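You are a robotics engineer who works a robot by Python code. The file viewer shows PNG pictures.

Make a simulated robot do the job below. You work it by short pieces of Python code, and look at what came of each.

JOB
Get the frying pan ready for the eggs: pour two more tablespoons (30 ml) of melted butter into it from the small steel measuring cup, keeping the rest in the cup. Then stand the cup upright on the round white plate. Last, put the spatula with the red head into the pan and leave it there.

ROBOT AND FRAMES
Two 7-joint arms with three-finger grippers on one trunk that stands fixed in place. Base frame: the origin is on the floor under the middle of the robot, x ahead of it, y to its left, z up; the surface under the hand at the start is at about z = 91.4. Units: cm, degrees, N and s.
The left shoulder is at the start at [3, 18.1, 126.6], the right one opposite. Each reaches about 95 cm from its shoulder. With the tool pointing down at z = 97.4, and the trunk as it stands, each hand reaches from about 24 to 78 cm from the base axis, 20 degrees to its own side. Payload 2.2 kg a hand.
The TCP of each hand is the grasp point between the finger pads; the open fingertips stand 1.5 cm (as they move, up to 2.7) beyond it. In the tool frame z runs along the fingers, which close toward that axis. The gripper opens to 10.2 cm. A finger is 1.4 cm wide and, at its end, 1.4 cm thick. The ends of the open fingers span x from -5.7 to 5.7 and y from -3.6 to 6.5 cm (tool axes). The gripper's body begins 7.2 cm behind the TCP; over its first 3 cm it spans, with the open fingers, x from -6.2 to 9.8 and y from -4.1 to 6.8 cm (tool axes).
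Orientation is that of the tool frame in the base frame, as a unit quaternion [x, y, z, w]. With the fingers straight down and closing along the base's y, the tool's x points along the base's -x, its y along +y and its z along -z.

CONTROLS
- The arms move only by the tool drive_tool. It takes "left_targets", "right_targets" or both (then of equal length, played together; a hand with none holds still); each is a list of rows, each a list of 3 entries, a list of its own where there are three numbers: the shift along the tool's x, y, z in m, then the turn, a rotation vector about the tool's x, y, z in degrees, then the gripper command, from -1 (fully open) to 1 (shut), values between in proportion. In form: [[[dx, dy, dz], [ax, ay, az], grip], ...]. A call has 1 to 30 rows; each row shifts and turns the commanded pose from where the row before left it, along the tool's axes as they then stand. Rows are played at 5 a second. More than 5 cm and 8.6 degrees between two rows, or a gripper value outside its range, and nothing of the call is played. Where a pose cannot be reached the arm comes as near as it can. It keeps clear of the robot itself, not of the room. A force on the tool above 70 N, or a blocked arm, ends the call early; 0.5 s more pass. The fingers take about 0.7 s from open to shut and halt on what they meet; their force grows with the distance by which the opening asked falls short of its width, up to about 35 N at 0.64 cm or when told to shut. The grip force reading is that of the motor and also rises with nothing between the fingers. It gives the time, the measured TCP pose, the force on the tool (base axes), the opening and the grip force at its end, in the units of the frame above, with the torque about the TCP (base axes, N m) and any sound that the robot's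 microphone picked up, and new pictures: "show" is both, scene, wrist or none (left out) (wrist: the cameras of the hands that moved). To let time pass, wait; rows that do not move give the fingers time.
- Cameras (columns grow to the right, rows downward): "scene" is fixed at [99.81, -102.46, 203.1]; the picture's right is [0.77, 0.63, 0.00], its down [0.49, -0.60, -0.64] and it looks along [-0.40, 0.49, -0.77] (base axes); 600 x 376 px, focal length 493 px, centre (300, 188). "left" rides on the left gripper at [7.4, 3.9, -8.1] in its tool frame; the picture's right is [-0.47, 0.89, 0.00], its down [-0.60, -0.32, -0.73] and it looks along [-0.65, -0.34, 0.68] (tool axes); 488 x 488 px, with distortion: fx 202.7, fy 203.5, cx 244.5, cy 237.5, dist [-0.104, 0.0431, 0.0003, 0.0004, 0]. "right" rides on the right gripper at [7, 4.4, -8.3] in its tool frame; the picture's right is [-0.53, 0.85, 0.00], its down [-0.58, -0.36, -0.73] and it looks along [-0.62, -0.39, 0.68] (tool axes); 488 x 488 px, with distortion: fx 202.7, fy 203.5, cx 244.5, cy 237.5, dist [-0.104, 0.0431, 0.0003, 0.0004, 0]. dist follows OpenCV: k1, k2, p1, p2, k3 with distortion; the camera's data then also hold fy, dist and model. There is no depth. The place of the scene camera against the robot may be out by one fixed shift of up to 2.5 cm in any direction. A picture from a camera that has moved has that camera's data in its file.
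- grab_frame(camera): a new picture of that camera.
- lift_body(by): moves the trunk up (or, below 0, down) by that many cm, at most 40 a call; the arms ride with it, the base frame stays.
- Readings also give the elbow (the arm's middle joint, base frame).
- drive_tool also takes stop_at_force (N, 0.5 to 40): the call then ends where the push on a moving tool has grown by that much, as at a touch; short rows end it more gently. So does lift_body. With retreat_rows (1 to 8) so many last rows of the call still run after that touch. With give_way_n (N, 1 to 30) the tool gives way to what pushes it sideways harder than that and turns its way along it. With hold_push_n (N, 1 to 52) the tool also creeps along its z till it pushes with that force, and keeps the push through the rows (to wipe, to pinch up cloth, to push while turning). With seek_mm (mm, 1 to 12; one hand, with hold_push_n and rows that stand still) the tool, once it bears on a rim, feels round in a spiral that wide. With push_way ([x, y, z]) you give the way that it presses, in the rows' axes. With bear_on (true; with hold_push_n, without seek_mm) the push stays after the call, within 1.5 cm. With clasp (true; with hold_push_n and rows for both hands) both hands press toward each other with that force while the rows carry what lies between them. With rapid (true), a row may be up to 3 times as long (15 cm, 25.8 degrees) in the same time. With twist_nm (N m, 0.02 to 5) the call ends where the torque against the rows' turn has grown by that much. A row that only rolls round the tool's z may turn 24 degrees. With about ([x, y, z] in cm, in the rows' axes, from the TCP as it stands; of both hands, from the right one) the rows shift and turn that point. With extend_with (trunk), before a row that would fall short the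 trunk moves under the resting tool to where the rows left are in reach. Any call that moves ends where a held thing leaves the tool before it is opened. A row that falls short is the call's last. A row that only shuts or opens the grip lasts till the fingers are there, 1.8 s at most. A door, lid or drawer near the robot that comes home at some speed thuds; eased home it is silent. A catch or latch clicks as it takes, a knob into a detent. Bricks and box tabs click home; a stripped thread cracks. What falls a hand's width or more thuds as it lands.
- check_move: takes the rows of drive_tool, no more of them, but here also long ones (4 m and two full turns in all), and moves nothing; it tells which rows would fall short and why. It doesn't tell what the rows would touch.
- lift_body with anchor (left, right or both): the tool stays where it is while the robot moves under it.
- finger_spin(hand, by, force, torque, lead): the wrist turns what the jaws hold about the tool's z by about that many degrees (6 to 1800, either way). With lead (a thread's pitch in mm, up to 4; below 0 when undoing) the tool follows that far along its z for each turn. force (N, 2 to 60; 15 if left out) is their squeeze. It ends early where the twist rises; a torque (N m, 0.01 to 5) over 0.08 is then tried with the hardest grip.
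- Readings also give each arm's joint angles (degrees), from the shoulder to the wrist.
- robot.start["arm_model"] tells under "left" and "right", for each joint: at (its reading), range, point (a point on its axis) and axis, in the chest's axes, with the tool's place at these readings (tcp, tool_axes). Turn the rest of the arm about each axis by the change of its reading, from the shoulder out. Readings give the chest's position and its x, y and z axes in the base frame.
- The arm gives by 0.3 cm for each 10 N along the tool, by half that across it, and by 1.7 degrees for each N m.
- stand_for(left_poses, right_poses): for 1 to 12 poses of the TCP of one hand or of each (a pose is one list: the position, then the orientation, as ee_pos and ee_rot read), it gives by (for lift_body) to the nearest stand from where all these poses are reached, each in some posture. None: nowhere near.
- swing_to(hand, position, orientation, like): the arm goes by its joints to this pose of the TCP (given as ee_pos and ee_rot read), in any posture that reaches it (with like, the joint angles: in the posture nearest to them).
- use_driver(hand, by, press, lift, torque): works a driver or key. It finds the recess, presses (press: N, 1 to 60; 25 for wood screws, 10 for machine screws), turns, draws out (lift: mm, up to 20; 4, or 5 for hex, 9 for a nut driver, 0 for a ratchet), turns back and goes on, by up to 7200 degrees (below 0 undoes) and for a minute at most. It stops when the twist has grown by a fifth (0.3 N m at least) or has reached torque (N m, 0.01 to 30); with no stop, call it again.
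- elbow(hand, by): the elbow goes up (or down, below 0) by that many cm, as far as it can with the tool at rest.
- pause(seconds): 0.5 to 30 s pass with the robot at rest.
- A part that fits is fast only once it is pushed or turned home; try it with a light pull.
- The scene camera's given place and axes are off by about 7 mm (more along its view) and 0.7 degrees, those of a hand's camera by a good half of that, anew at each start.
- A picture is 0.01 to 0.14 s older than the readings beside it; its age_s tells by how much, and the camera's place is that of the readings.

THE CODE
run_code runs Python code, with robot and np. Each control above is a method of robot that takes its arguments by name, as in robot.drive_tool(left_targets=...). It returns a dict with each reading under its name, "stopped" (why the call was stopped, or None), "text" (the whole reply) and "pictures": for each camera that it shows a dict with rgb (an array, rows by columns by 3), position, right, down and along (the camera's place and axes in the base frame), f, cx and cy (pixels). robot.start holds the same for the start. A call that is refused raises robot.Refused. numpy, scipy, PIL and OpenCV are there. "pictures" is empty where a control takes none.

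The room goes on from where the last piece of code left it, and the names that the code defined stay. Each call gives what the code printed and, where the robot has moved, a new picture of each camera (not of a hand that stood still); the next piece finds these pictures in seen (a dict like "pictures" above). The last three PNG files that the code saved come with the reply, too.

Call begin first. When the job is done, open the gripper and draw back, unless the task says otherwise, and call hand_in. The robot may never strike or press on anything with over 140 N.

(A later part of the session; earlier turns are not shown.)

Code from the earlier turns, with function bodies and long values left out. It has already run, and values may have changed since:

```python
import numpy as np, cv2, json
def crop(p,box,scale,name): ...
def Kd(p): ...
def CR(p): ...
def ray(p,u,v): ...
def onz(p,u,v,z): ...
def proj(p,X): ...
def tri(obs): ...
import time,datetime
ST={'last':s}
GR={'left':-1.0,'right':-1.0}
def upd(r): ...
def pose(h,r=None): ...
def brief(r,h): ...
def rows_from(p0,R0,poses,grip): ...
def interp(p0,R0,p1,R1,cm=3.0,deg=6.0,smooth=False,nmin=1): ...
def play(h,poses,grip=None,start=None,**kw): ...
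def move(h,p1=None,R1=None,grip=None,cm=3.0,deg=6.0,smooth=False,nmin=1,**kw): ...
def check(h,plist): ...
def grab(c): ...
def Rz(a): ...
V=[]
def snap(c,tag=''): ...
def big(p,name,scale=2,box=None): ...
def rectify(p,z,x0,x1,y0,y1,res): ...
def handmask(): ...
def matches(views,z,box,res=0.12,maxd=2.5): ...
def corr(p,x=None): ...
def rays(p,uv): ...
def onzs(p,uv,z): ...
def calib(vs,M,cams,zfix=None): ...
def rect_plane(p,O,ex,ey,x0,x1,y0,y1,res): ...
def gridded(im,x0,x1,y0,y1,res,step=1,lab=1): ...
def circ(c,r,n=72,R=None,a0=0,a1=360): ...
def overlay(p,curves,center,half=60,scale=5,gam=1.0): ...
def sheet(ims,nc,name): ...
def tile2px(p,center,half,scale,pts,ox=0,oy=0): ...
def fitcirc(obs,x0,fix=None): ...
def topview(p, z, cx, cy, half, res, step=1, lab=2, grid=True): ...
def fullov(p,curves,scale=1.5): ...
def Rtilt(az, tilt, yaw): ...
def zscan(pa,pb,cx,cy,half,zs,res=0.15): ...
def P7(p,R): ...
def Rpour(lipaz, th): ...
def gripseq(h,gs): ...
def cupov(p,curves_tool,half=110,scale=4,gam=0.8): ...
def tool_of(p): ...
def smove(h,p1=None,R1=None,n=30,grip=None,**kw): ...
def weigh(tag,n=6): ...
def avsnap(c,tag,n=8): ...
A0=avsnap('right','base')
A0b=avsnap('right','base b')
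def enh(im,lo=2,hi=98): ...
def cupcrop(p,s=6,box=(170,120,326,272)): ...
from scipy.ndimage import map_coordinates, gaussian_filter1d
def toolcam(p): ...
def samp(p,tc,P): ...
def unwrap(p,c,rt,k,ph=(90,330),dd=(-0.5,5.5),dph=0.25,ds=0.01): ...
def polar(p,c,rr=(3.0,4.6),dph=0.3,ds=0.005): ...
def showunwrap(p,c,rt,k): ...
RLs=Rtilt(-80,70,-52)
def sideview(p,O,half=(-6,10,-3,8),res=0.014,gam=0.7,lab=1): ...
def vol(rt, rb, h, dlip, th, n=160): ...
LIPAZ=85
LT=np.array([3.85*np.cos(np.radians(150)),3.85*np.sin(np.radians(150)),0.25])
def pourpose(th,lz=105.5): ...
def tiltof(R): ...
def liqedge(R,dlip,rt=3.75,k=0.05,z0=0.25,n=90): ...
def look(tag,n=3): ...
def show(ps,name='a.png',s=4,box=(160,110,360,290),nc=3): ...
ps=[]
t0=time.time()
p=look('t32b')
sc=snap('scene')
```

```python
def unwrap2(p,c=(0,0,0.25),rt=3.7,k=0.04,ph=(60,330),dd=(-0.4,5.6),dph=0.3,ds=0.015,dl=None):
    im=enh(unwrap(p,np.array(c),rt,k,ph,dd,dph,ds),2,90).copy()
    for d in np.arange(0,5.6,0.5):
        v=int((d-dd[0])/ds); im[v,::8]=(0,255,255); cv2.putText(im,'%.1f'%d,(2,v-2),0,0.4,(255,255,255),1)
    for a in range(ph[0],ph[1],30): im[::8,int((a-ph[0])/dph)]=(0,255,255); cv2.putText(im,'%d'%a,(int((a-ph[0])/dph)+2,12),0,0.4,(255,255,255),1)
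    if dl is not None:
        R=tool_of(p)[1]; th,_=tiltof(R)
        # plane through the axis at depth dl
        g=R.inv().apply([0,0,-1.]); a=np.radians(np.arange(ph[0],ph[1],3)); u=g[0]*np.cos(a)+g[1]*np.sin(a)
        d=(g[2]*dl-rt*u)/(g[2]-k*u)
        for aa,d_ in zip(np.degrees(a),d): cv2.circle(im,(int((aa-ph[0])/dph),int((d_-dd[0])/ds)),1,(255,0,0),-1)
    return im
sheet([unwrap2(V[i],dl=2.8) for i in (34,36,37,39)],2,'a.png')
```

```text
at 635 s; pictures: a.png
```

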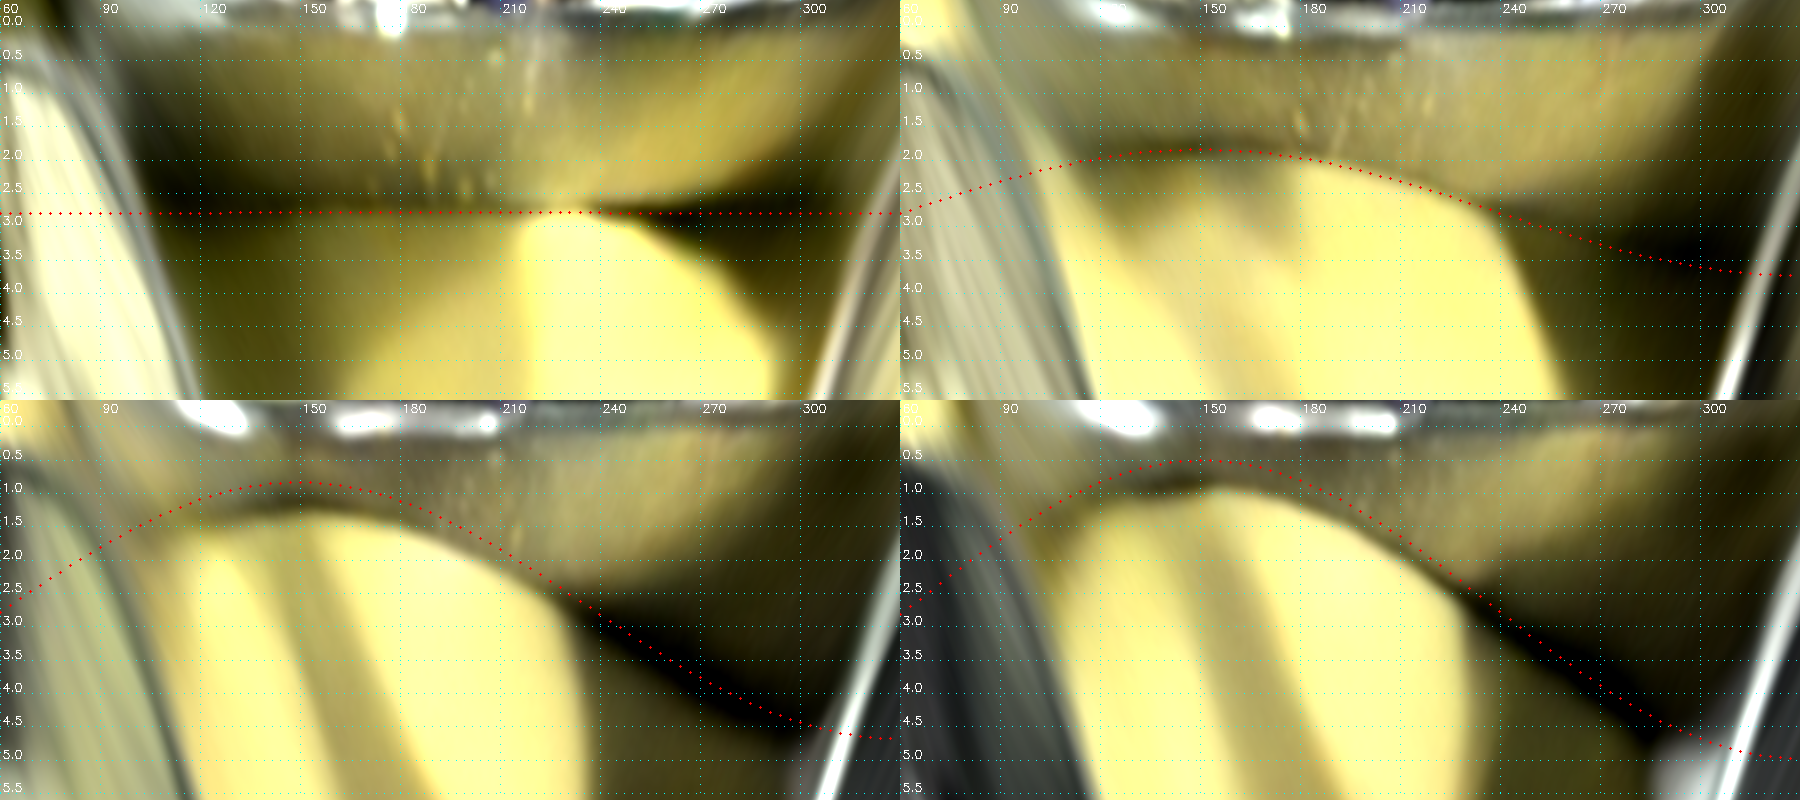

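```python
ps=[]
for th in (35,37,38.5):
    smove('right',*pourpose(th,105.3),n=10); upd(robot.pause(seconds=1.5)); ps.append(look('t%g'%th,2))
show(ps,s=3)
```

```text
right t 637.0 stop None pos [ 57.59 -36.56 107.77] q [-0.44   0.846 -0.254 -0.161] F [0.1, 0.6, -0.9] T [0.06, -0.03, 0.01] w 7.48 gf 33.3 J [5.0, 29.4, 30.1, 72.3, -63.4, 66.4, -22.0]
view 41 right t35 [ 50.56 -34.32 116.83]
   tilt (reading) [ 34.9  149.87] (camera) [ 35.05 150.02]
right t 642.5 stop None pos [ 57.64 -36.44 107.89] q [-0.438  0.839 -0.271 -0.174] F [0.0, -0.2, -2.0] T [-0.01, 0.0, 0.01] w 7.48 gf 33.1 J [4.3, 30.3, 30.5, 71.9, -65.4, 68.1, -20.4]
view 42 right t37 [ 50.55 -33.85 116.67]
   tilt (reading) [ 37.68 150.17] (camera) [ 37.59 150.28]
right t 647.6 stop None pos [ 57.62 -36.38 107.81] q [-0.437  0.839 -0.275 -0.174] F [0.7, 0.0, -1.3] T [0.08, -0.01, -0.03] w 7.48 gf 32.7 J [4.2, 30.3, 30.6, 71.9, -65.8, 68.2, -19.8]
view 43 right t38.5 [ 50.47 -33.68 116.76]
   tilt (reading) [ 37.97 149.84] (camera) [ 37.93 149.77]
at 650 s; pictures: scene, right, a.png
```

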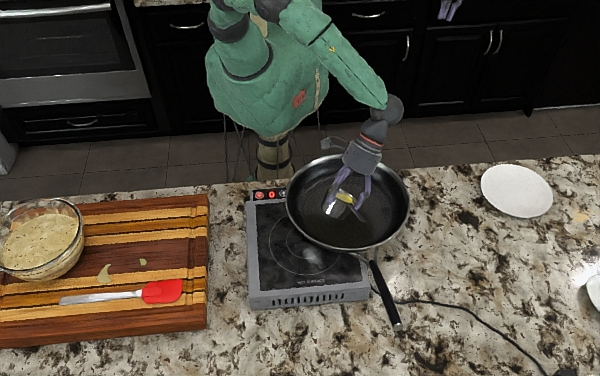

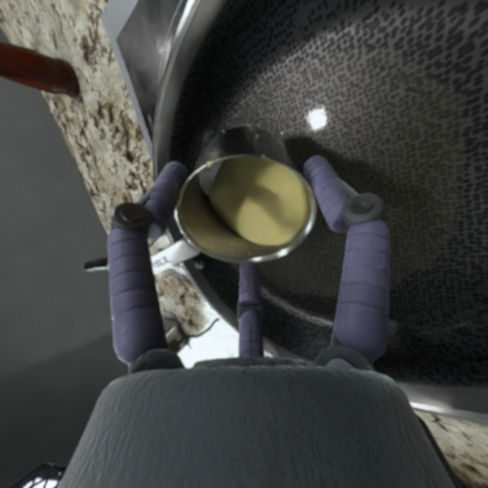

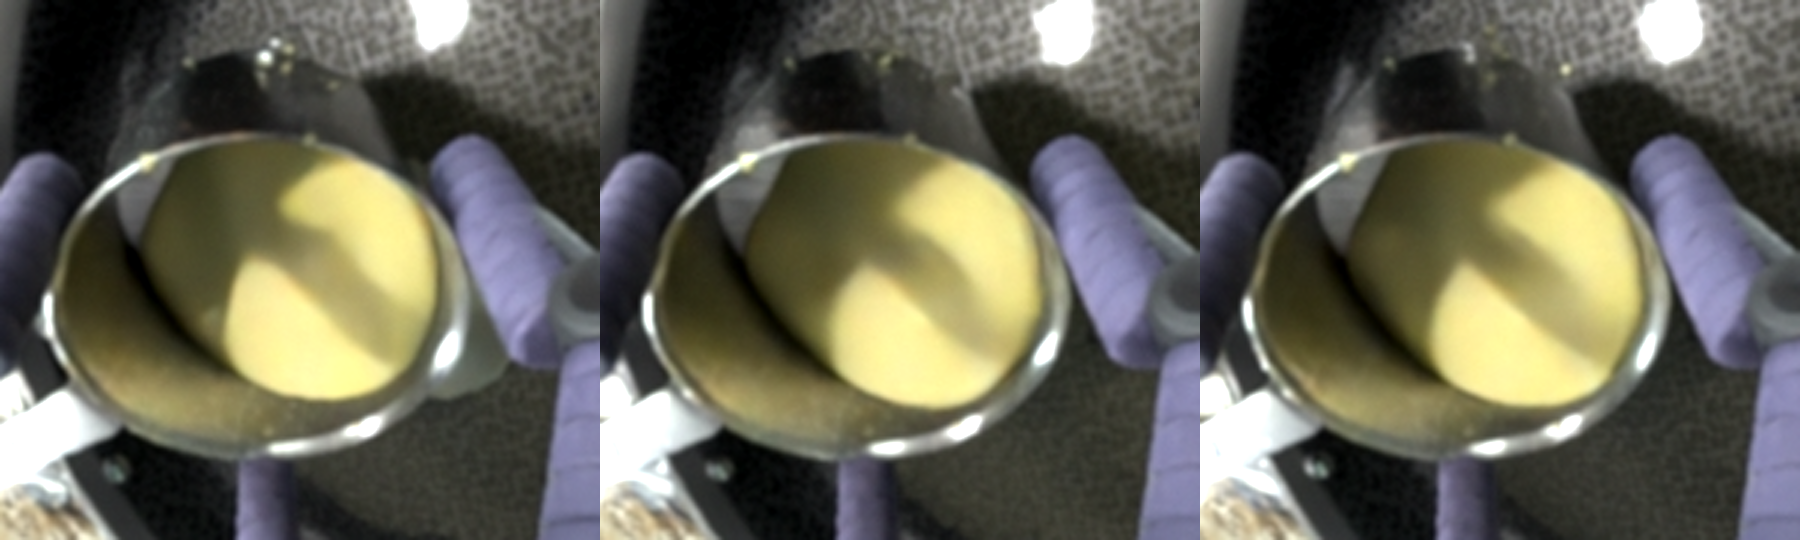

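```python
AX=np.array([0.5,0.8660254,0])
def tiltby(d,n=5,hold=0):
    w=np.diff(np.r_[0,(1-np.cos(np.pi*np.arange(1,n+1)/n))/2])
    rows=[[[0,0,0],[float(v) for v in AX*d*k],GR['right']] for k in w]+[[[0,0,0],[0,0,0],GR['right']]]*hold
    r=upd(robot.drive_tool(right_targets=rows,about=[float(v) for v in LT])); p,R=pose('right')
    print('t',r['t'],'tilt',np.round(tiltof(R),2),'lip',p+R.apply(LT),r['stopped']); return r
ps=[]
for k in range(2):
    tiltby(1.0); upd(robot.pause(seconds=1.5)); ps.append(look('s',2))
show(ps,s=4)
sheet([unwrap2(p,dl=2.8) for p in ps],2,'b.png')
```

```text
t 651.4 tilt [ 39.35 150.08] lip [ 57.99 -33.43 105.33] None
view 44 right s [ 50.59 -33.34 116.76]
   tilt (reading) [ 39.31 149.88] (camera) [ 39.42 150.04]
t 657.8 tilt [ 40.06 150.06] lip [ 57.97 -33.37 105.21] None
view 45 right s [ 50.62 -33.2  116.66]
   tilt (reading) [ 40.06 150.06] (camera) [ 40.05 150.22]
at 662 s; pictures: scene, a.png, b.png
```

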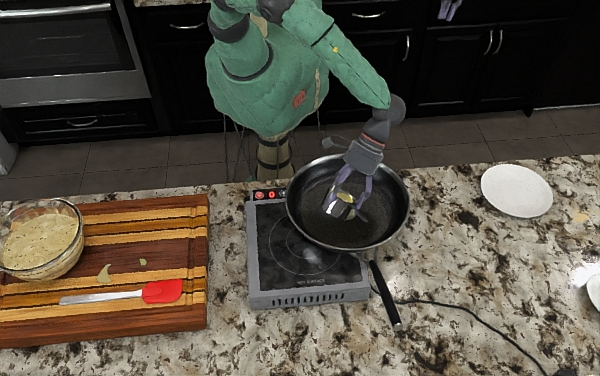

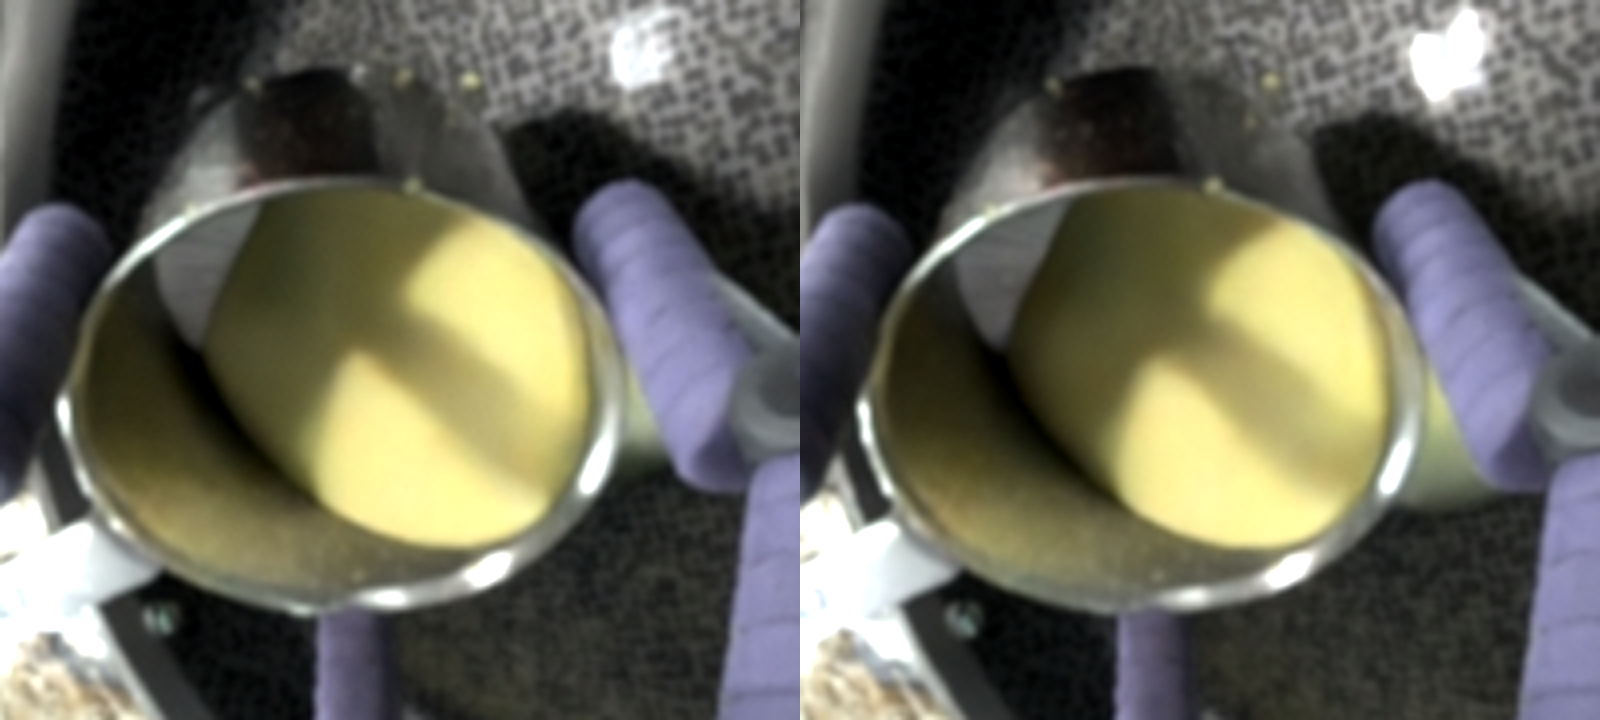

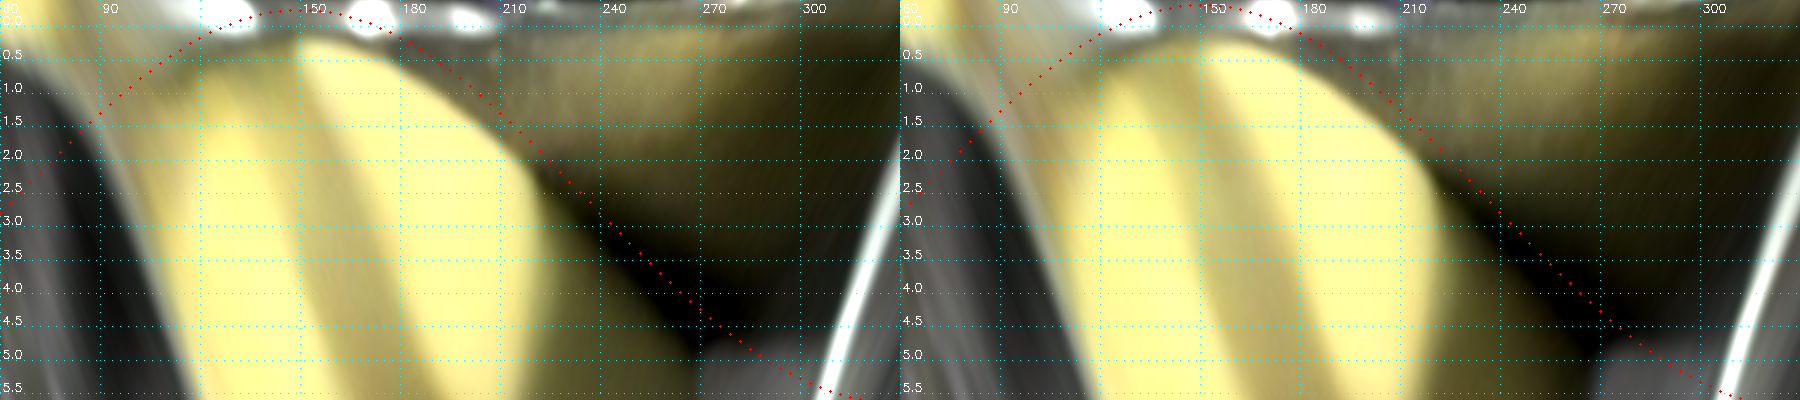

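```python
a=look('40a',1); sc=snap('scene')
weigh('t40',2)
b=look('40b',2); sc2=snap('scene')
sheet([a['rgb'],b['rgb'],cv2.resize(sc['rgb'][130:270,280:420],(488,488),interpolation=cv2.INTER_CUBIC),cv2.resize(sc2['rgb'][130:270,280:420],(488,488),interpolation=cv2.INTER_CUBIC)],2,'a.png')
show([a,b],'b.png')
```

```text
view 46 right 40a [ 50.62 -33.2  116.66]
   tilt (reading) [ 40.06 150.06] (camera) [ 40.05 150.22]
view 47 scene  [  99.81 -102.46  203.1 ]
t40 Fz [-1.37, -1.39] mean -1.380 +- 0.018 xy 0.015 0.010 left z -0.010 t 723.6
view 48 right 40b [ 50.62 -33.19 116.66]
   tilt (reading) [ 40.06 150.06] (camera) [ 40.05 150.22]
view 49 scene  [  99.81 -102.46  203.1 ]
at 725 s; pictures: scene, a.png, b.png
```

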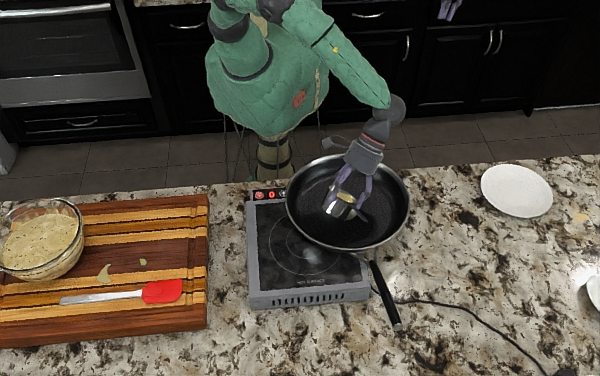

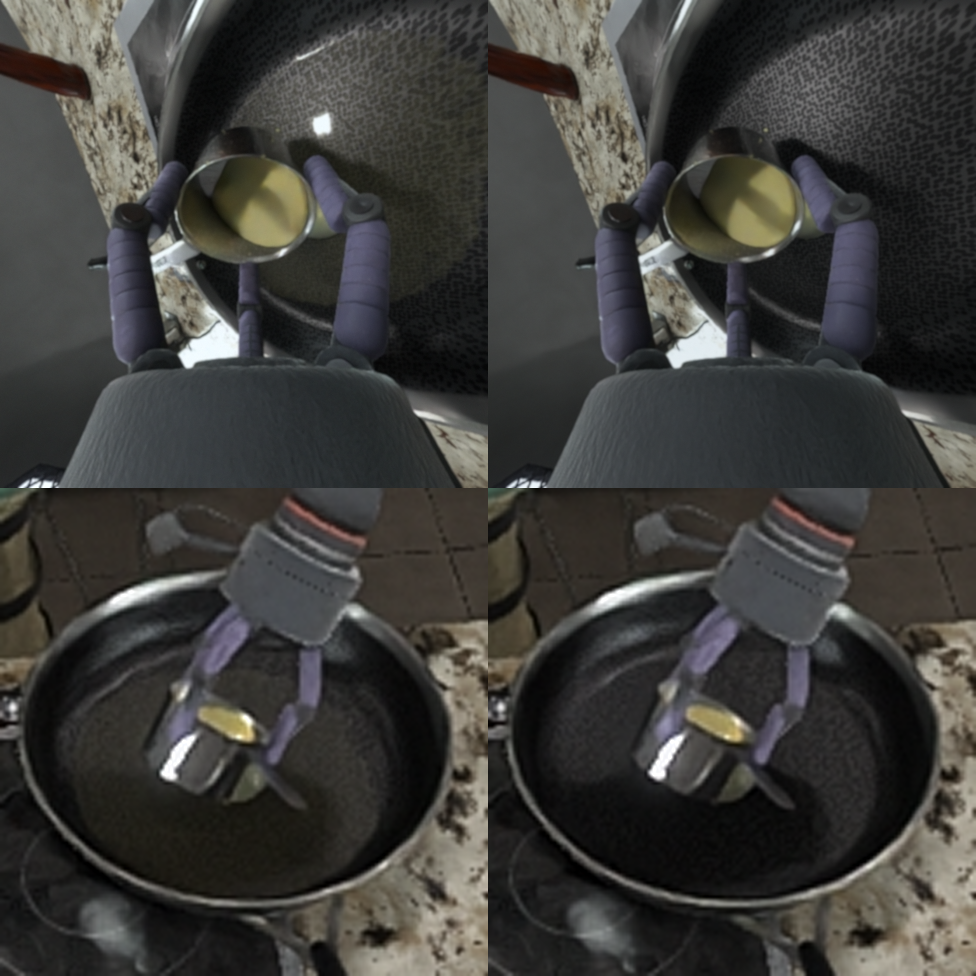

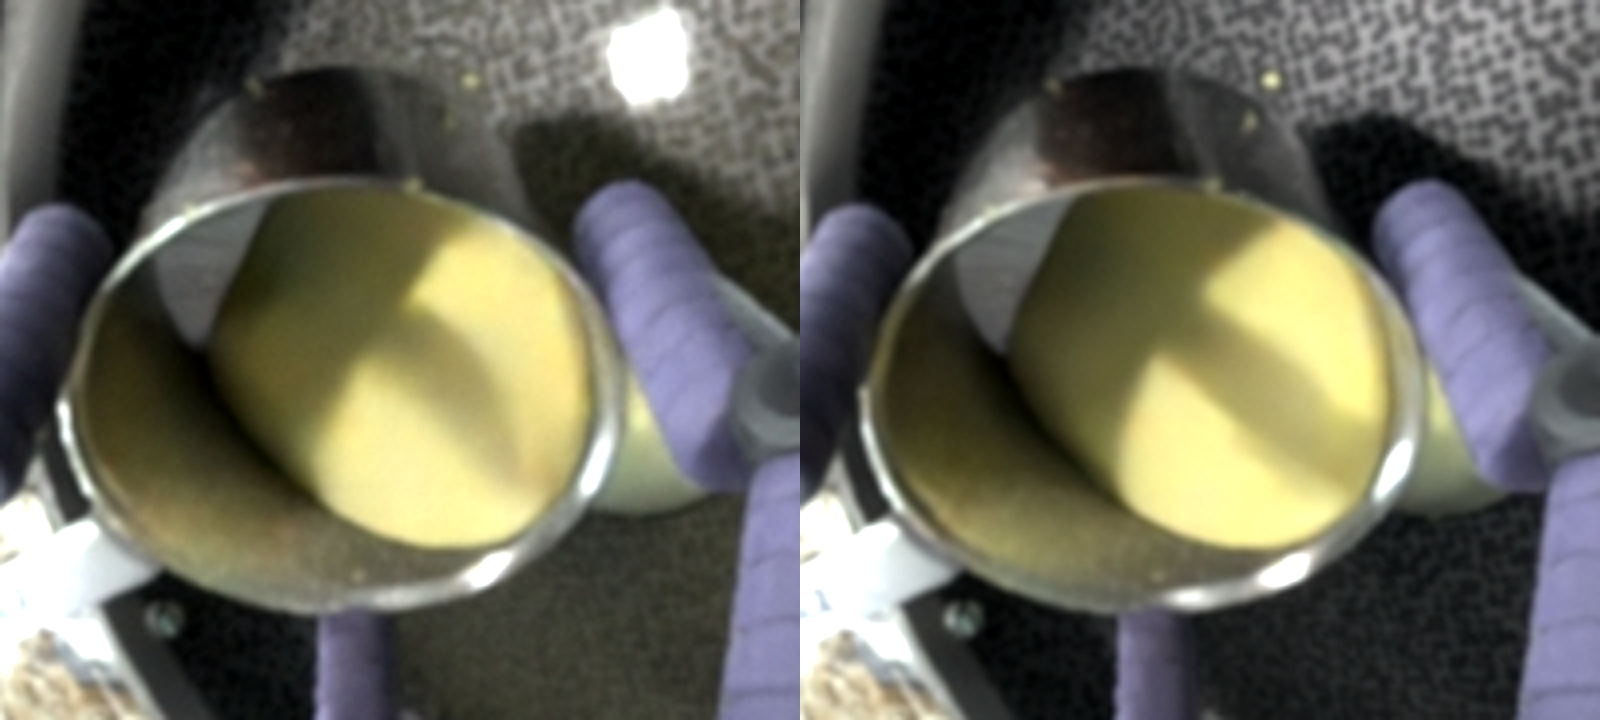

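```python
def quick(tag):
    p=dict(grab('right')); p['rgb']=np.asarray(p['rgb']).astype(np.uint8); p['cam']='right'; p['tag']=tag; p['tp'],p['tR']=pose('right'); p['t']=ST['last']['t']; V.append(p); return p
ps=[]
for k in range(2):
    tiltby(1.0); ps.append(quick('a')); upd(robot.pause(seconds=1.0)); ps.append(quick('b')); upd(robot.pause(seconds=2.0)); ps.append(quick('c'))
    print(np.round(tiltof(tool_of(ps[-1])[1]),2))
show(ps,s=3)
```

```text
t 726.3 tilt [ 40.94 150.03] lip [ 57.9  -33.45 105.27] None
[ 41.07 149.88]
t 733.3 tilt [ 42.19 150.16] lip [ 57.91 -33.42 105.14] None
[ 42.32 150.06]
at 739 s; pictures: scene, a.png
```

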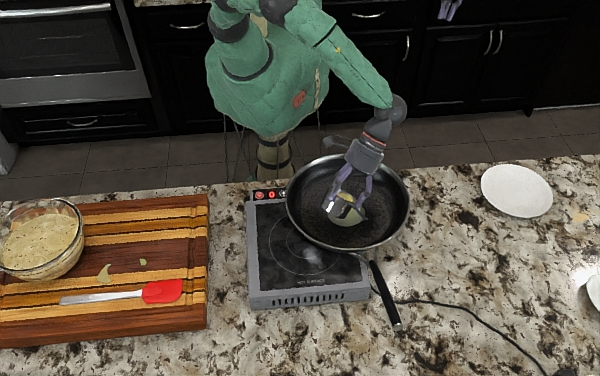

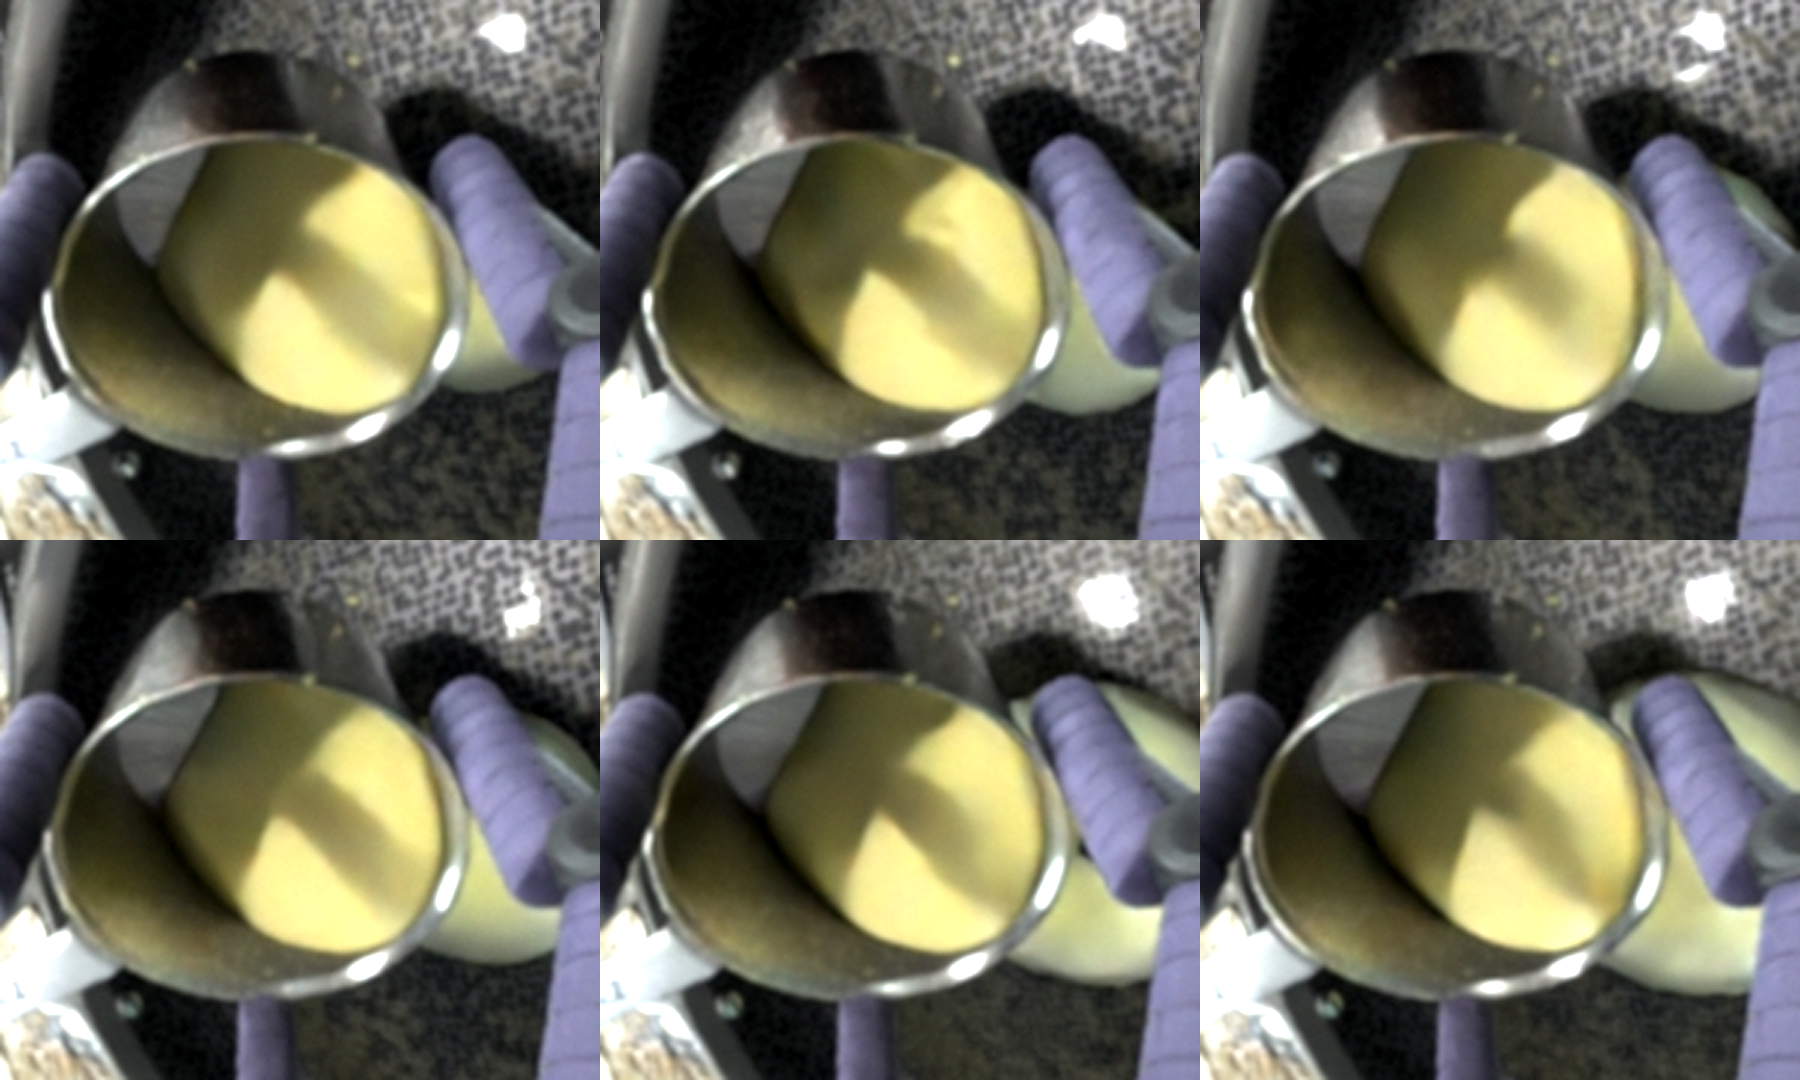

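```python
weigh('t42',2)
a=look('42',2)
tiltby(-12,n=12)
smove('right',*pourpose(15,109),n=15)
PM=np.array([57.8,-36.0,115.97])
smove('right',PM,Rpour(85,0),n=20)
upd(robot.pause(seconds=4))
A1=look('up1',5)
sheet([unwrap2(p,dl=2.8) for p in (A0b,A1,V[48],a)],2,'a.png')
show([A0b,A1],'b.png')
```

```text
t42 Fz [-1.31, -1.29] mean -1.300 +- 0.018 xy -0.010 0.050 left z 0.015 t 803.3
view 56 right 42 [ 50.64 -32.82 116.68]
   tilt (reading) [ 42.19 150.16] (camera) [ 42.33 150.06]
t 806.8 tilt [ 30.48 149.94] lip [ 57.97 -33.39 105.31] None
right t 810.6 stop None pos [ 57.67 -37.2  110.27] q [-0.459  0.879 -0.108 -0.069] F [-0.3, 0.2, -1.8] T [-0.03, 0.01, -0.01] w 7.48 gf 32.9 J [10.7, 24.9, 24.6, 73.7, -41.4, 58.4, -42.7]
right t 814.7 stop None pos [ 57.71 -36.11 115.85] q [-0.462  0.887 -0.001  0.001] F [-0.3, 0.0, -2.1] T [-0.01, 0.01, -0.02] w 7.48 gf 32.9 J [13.0, 22.6, 19.3, 72.2, -22.0, 62.6, -58.5]
view 57 right up1 [ 50.07 -39.26 124.02]
   tilt (reading) [ 0.16 72.51] (camera) [ 0.09 15.12]
at 821 s; pictures: scene, right, a.png, b.png
```

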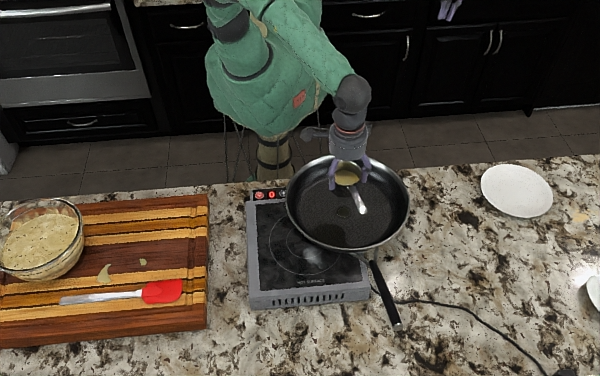

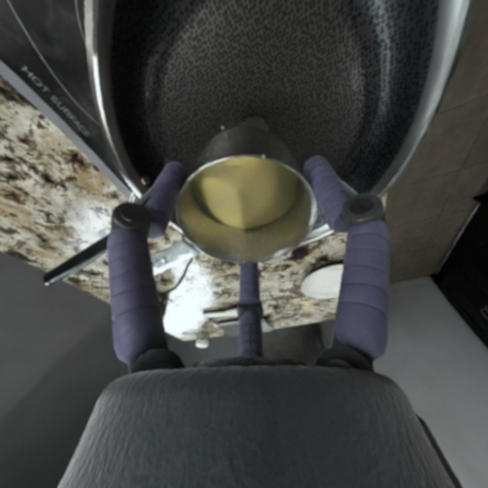

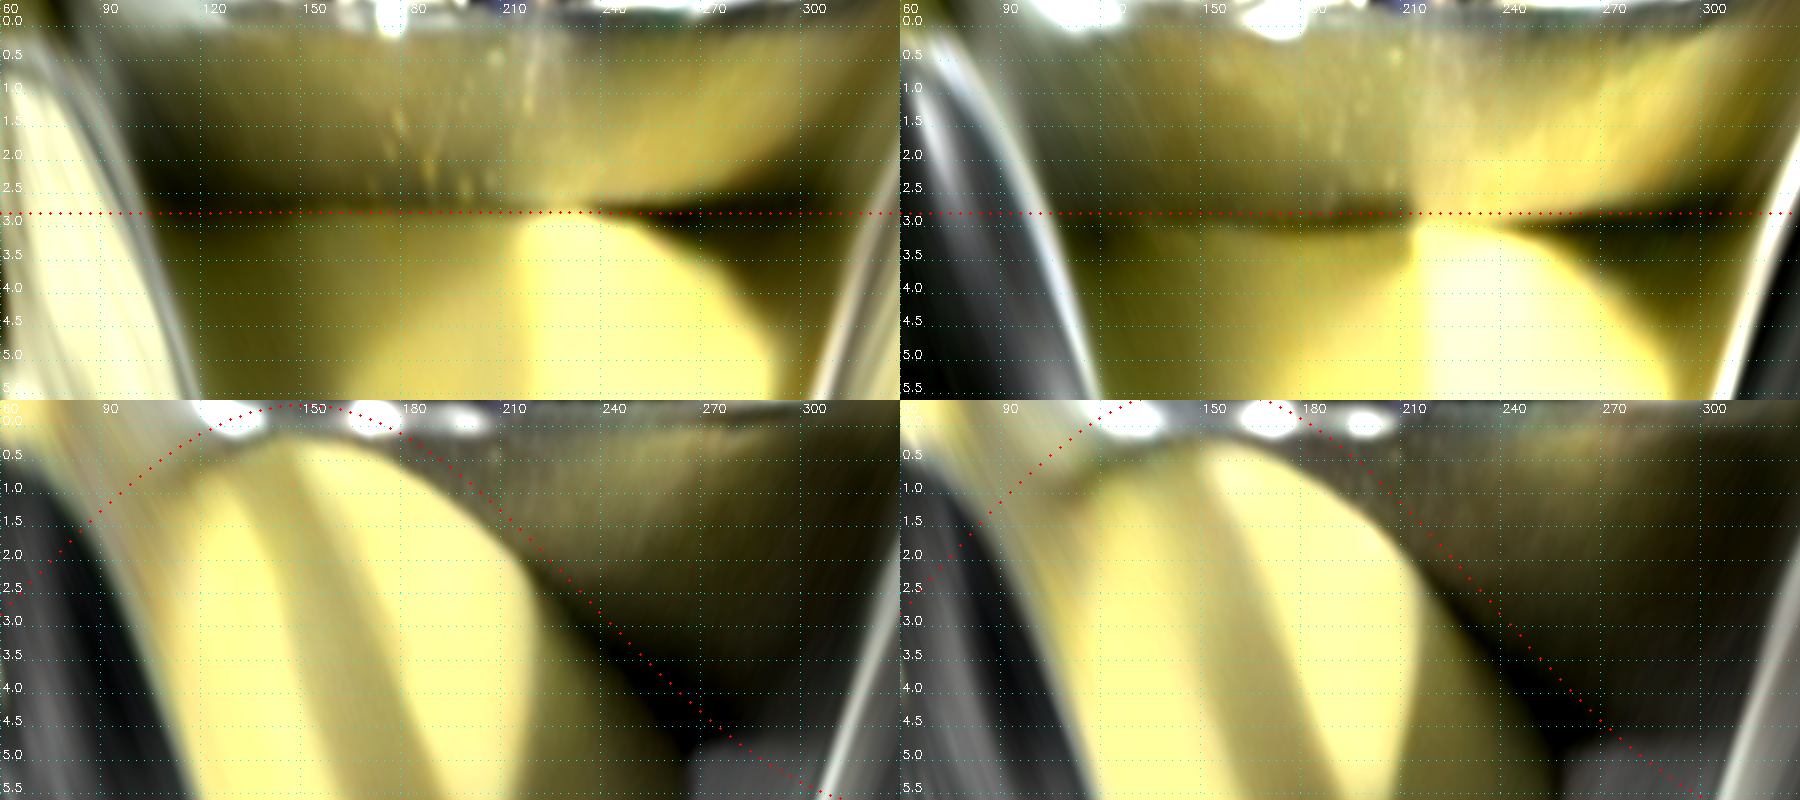

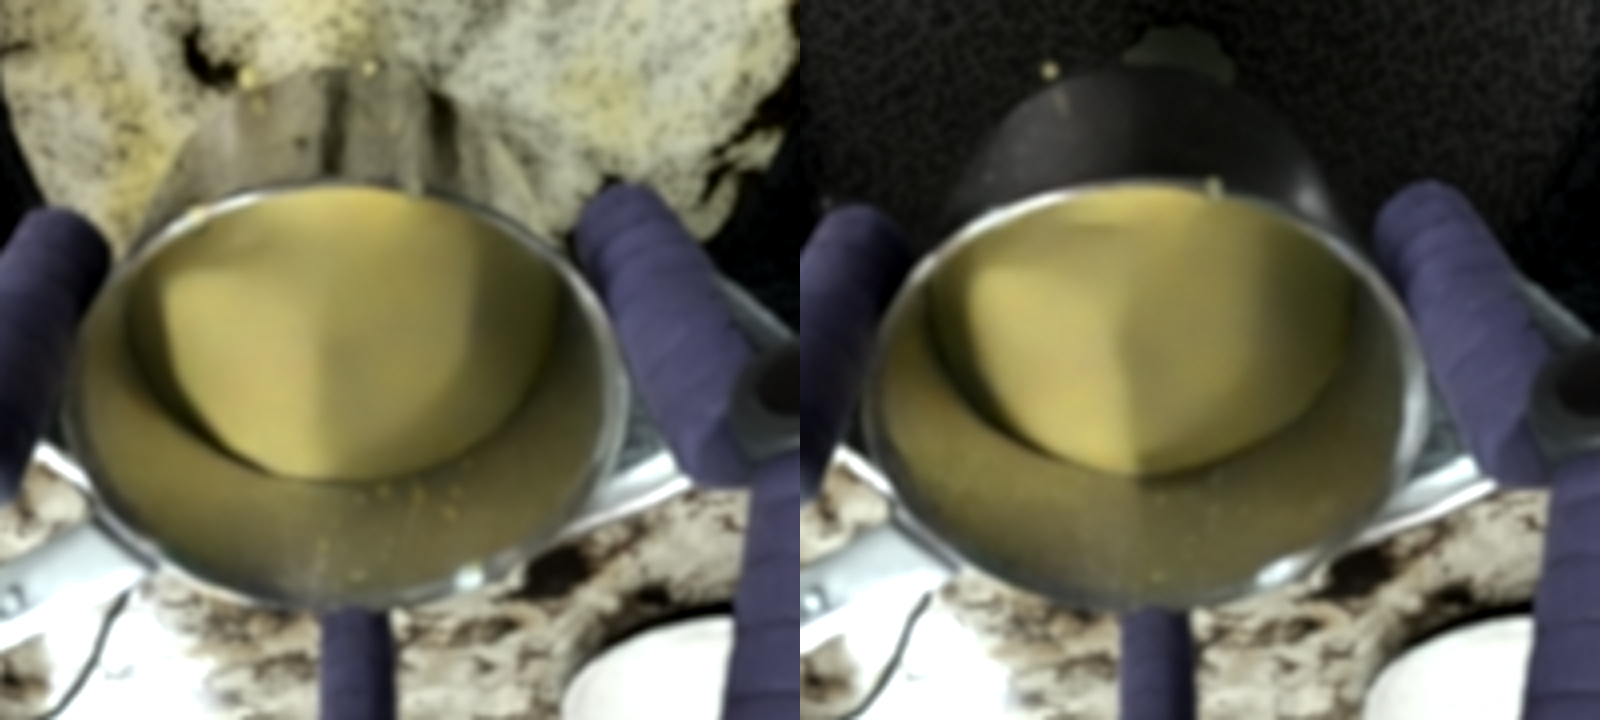

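```python
weigh('w1',5)
A1b=look('up1b',6)
import matplotlib; matplotlib.use('Agg'); import matplotlib.pyplot as plt
def profs(p,sectors=((135,155),(155,175),(175,195),(195,210),(215,235),(245,265),(265,285))):
    U=unwrap(p,np.array([0,0,0.25]),3.7,0.04,(90,330),(-0.6,5.0),0.5,0.01); d=np.arange(-0.6,5.0,0.01); out=[]
    for a,b in sectors: out.append(np.log(U[:,int((a-90)*2):int((b-90)*2),:2].mean((1,2))))
    return d,out,sectors
def plotprofs(ps,name='a.png'):
    fig,ax=plt.subplots(4,2,figsize=(16,13)); ax=ax.ravel()
    for p in ps:
        d,o,se=profs(p)
        for k in range(len(o)): ax[k].plot(d,o[k],label=p['tag']); ax[k].set_title(str(se[k])); ax[k].grid(True); ax[k].set_xticks(np.arange(-0.5,5,0.25)); ax[k].tick_params(labelsize=7)
    ax[0].legend(); plt.tight_layout(); plt.savefig(name,dpi=100); plt.close()
try: plotprofs([A0,A0b,A1,A1b])
except Exception as e: print(e)
```

```text
w1 Fz [-1.27, -1.3, -1.29, -1.31, -1.33] mean -1.300 +- 0.011 xy 0.000 0.012 left z -0.006 t 971.4
view 58 right up1b [ 50.07 -39.26 124.02]
   tilt (reading) [ 0.16 72.51] (camera) [ 0.09 15.12]
Traceback (most recent call last):
  File "code40", line 4, in <module>
    import matplotlib; matplotlib.use('Agg'); import matplotlib.pyplot as plt
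    ^^^^^^^^^^^^^^^^^
ModuleNotFoundError: No module named 'matplotlib'
at 974 s; pictures: scene
```

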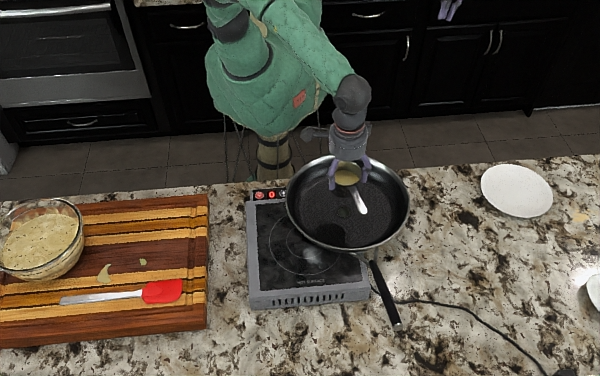

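```python
def profs(p,sectors=((135,155),(155,175),(175,195),(195,208),(220,235),(255,280))):
    U=unwrap(p,np.array([0,0,0.25]),3.7,0.04,(90,330),(-0.6,5.0),0.5,0.01); d=np.arange(-0.6,5.0,0.01); out=[]
    for a,b in sectors: out.append(np.log(U[:,int((a-90)*2):int((b-90)*2),:2].mean((1,2))))
    return d,out,sectors
def plotprofs(ps,name='a.png'):
    cols=[(255,0,0),(255,140,0),(0,0,255),(0,160,255),(0,150,0),(0,220,120),(150,0,150),(0,0,0)]
    Pp=[profs(p) for p in ps]; tiles=[]
    for k in range(6):
        im=np.full((400,840,3),255,np.uint8); lo=min(q[1][k].min() for q in Pp); hi=min(max(q[1][k].max() for q in Pp),lo+1.2)
        for x in np.arange(-0.5,5,0.25):
            u=int((x+0.6)*150); cv2.line(im,(u,0),(u,400),(220,220,220),1)
            if (x*2)%1==0: cv2.putText(im,'%g'%x,(u,395),0,0.4,(0,0,0),1)
        for j,q in enumerate(Pp):
            cv2.polylines(im,[np.c_[(q[0]+0.6)*150,380-(q[1][k]-lo)/(hi-lo)*360].astype(np.int32)],False,cols[j%8],1,cv2.LINE_AA); cv2.putText(im,ps[j]['tag'],(200,15+14*j),0,0.45,cols[j%8],1)
        cv2.putText(im,str(Pp[0][2][k]),(300,15),0,0.5,(0,0,0),1); tiles.append(im)
    sheet(tiles,2,name)
def level(p,rng=(2.4,4.2)):
    d,o,se=profs(p); out=[]
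    for k in (0,1,2,3):
        g=gaussian_filter1d(o[k],3,order=1); m=(d>rng[0])&(d<rng[1]); out.append(d[m][np.argmax(g[m])])
    m=(d>rng[0])&(d<rng[1]); out.append(d[m][np.argmin(o[5][m])])
    return np.array(out)
for p in (A0,A0b,A1,A1b): print(p['tag'],level(p,(2.4,3.4)))
plotprofs([A0,A0b,A1,A1b])
```

```text
base [2.79 2.75 2.78 2.81 2.88]
base b [2.82 2.78 2.79 2.82 2.85]
up1 [2.98 3.03 3.08 3.03 3.01]
up1b [3.03 3.08 3.12 3.13 2.98]
at 974 s; pictures: a.png
```

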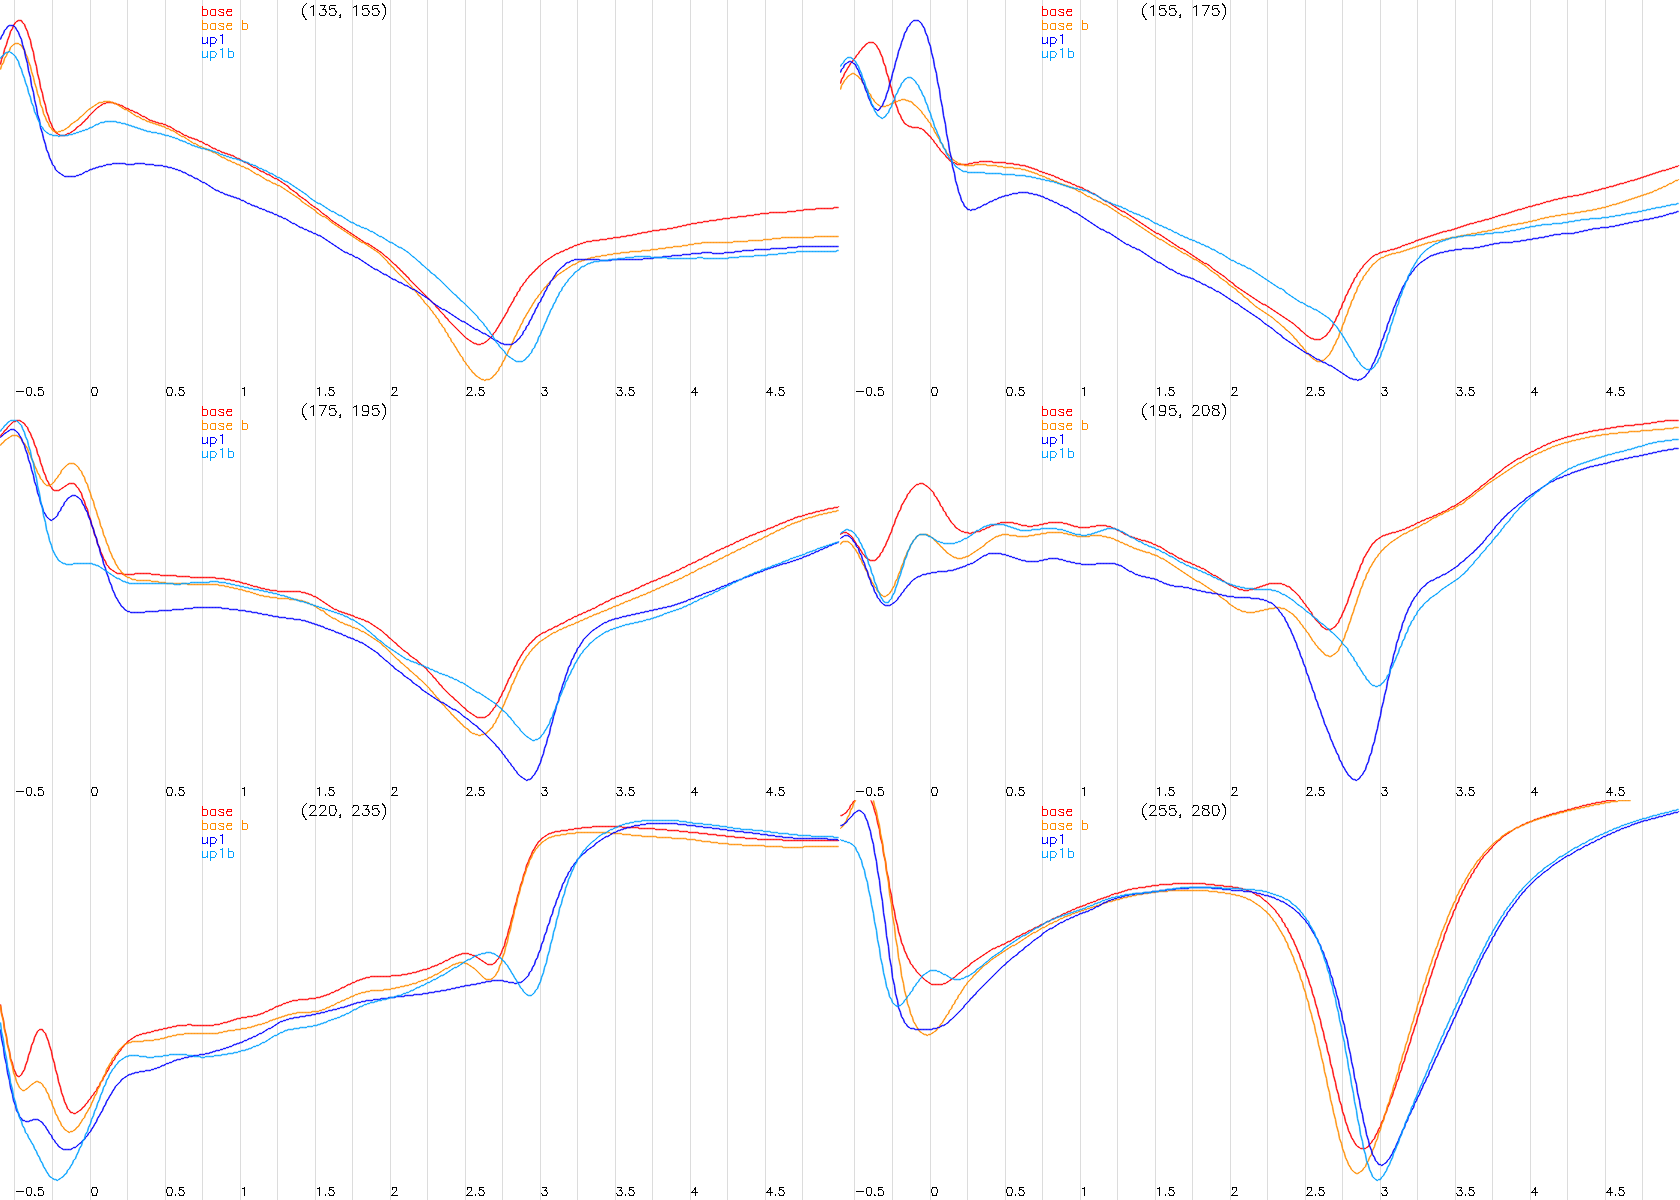

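```python
smove('right',*pourpose(15,109),n=20)
smove('right',*pourpose(36,105.3),n=25)
upd(robot.pause(seconds=1)); p=quick('36'); th=tiltof(tool_of(p)[1])[0]; print(th)
tiltby(41-th,n=12)
ps=[]
th=tiltof(pose('right')[1])[0]
tiltby((47-th)/2,n=15); ps.append(quick('m1')); s1=dict(grab('scene'))
th=tiltof(pose('right')[1])[0]
tiltby(47-th,n=15); ps.append(quick('m2')); s2=dict(grab('scene'))
upd(robot.pause(seconds=2)); ps.append(quick('m3')); s3=dict(grab('scene'))
print(tiltof(tool_of(ps[-1])[1]))
show(ps,s=3)
sheet([cv2.resize(np.asarray(q['rgb']).astype(np.uint8)[160:250,305:395],(540,540),interpolation=cv2.INTER_CUBIC) for q in (s1,s2,s3)],3,'b.png')
weigh('t47',3)
```

```text
right t 978.7 stop None pos [ 57.4  -37.05 110.19] q [-0.458  0.88  -0.108 -0.068] F [0.0, -1.4, -1.1] T [-0.03, -0.01, 0.04] w 7.48 gf 33.3 J [10.6, 24.8, 24.6, 73.9, -41.5, 58.4, -42.3]
right t 984.0 stop None pos [ 57.87 -36.37 107.78] q [-0.437  0.844 -0.262 -0.168] F [-0.3, -0.1, -0.8] T [0.02, 0.0, -0.04] w 7.48 gf 33.3 J [4.6, 30.5, 29.8, 71.7, -64.1, 67.6, -21.3]
36.41719343994093
t 987.8 tilt [ 40.74 150.13] lip [ 57.88 -33.49 105.37] None
t 991.2 tilt [ 43.85 150.09] lip [ 58.   -33.42 105.21] None
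t 995.8 tilt [ 47.43 150.34] lip [ 57.99 -33.53 105.39] None
(np.float64(47.268418979439524), np.float64(150.30310802776546))
t47 Fz [-1.15, -1.23, -1.19] mean -1.190 +- 0.014 xy 0.017 -0.013 left z 0.000 t 1091.8
at 1092 s; pictures: scene, right, a.png, b.png
```

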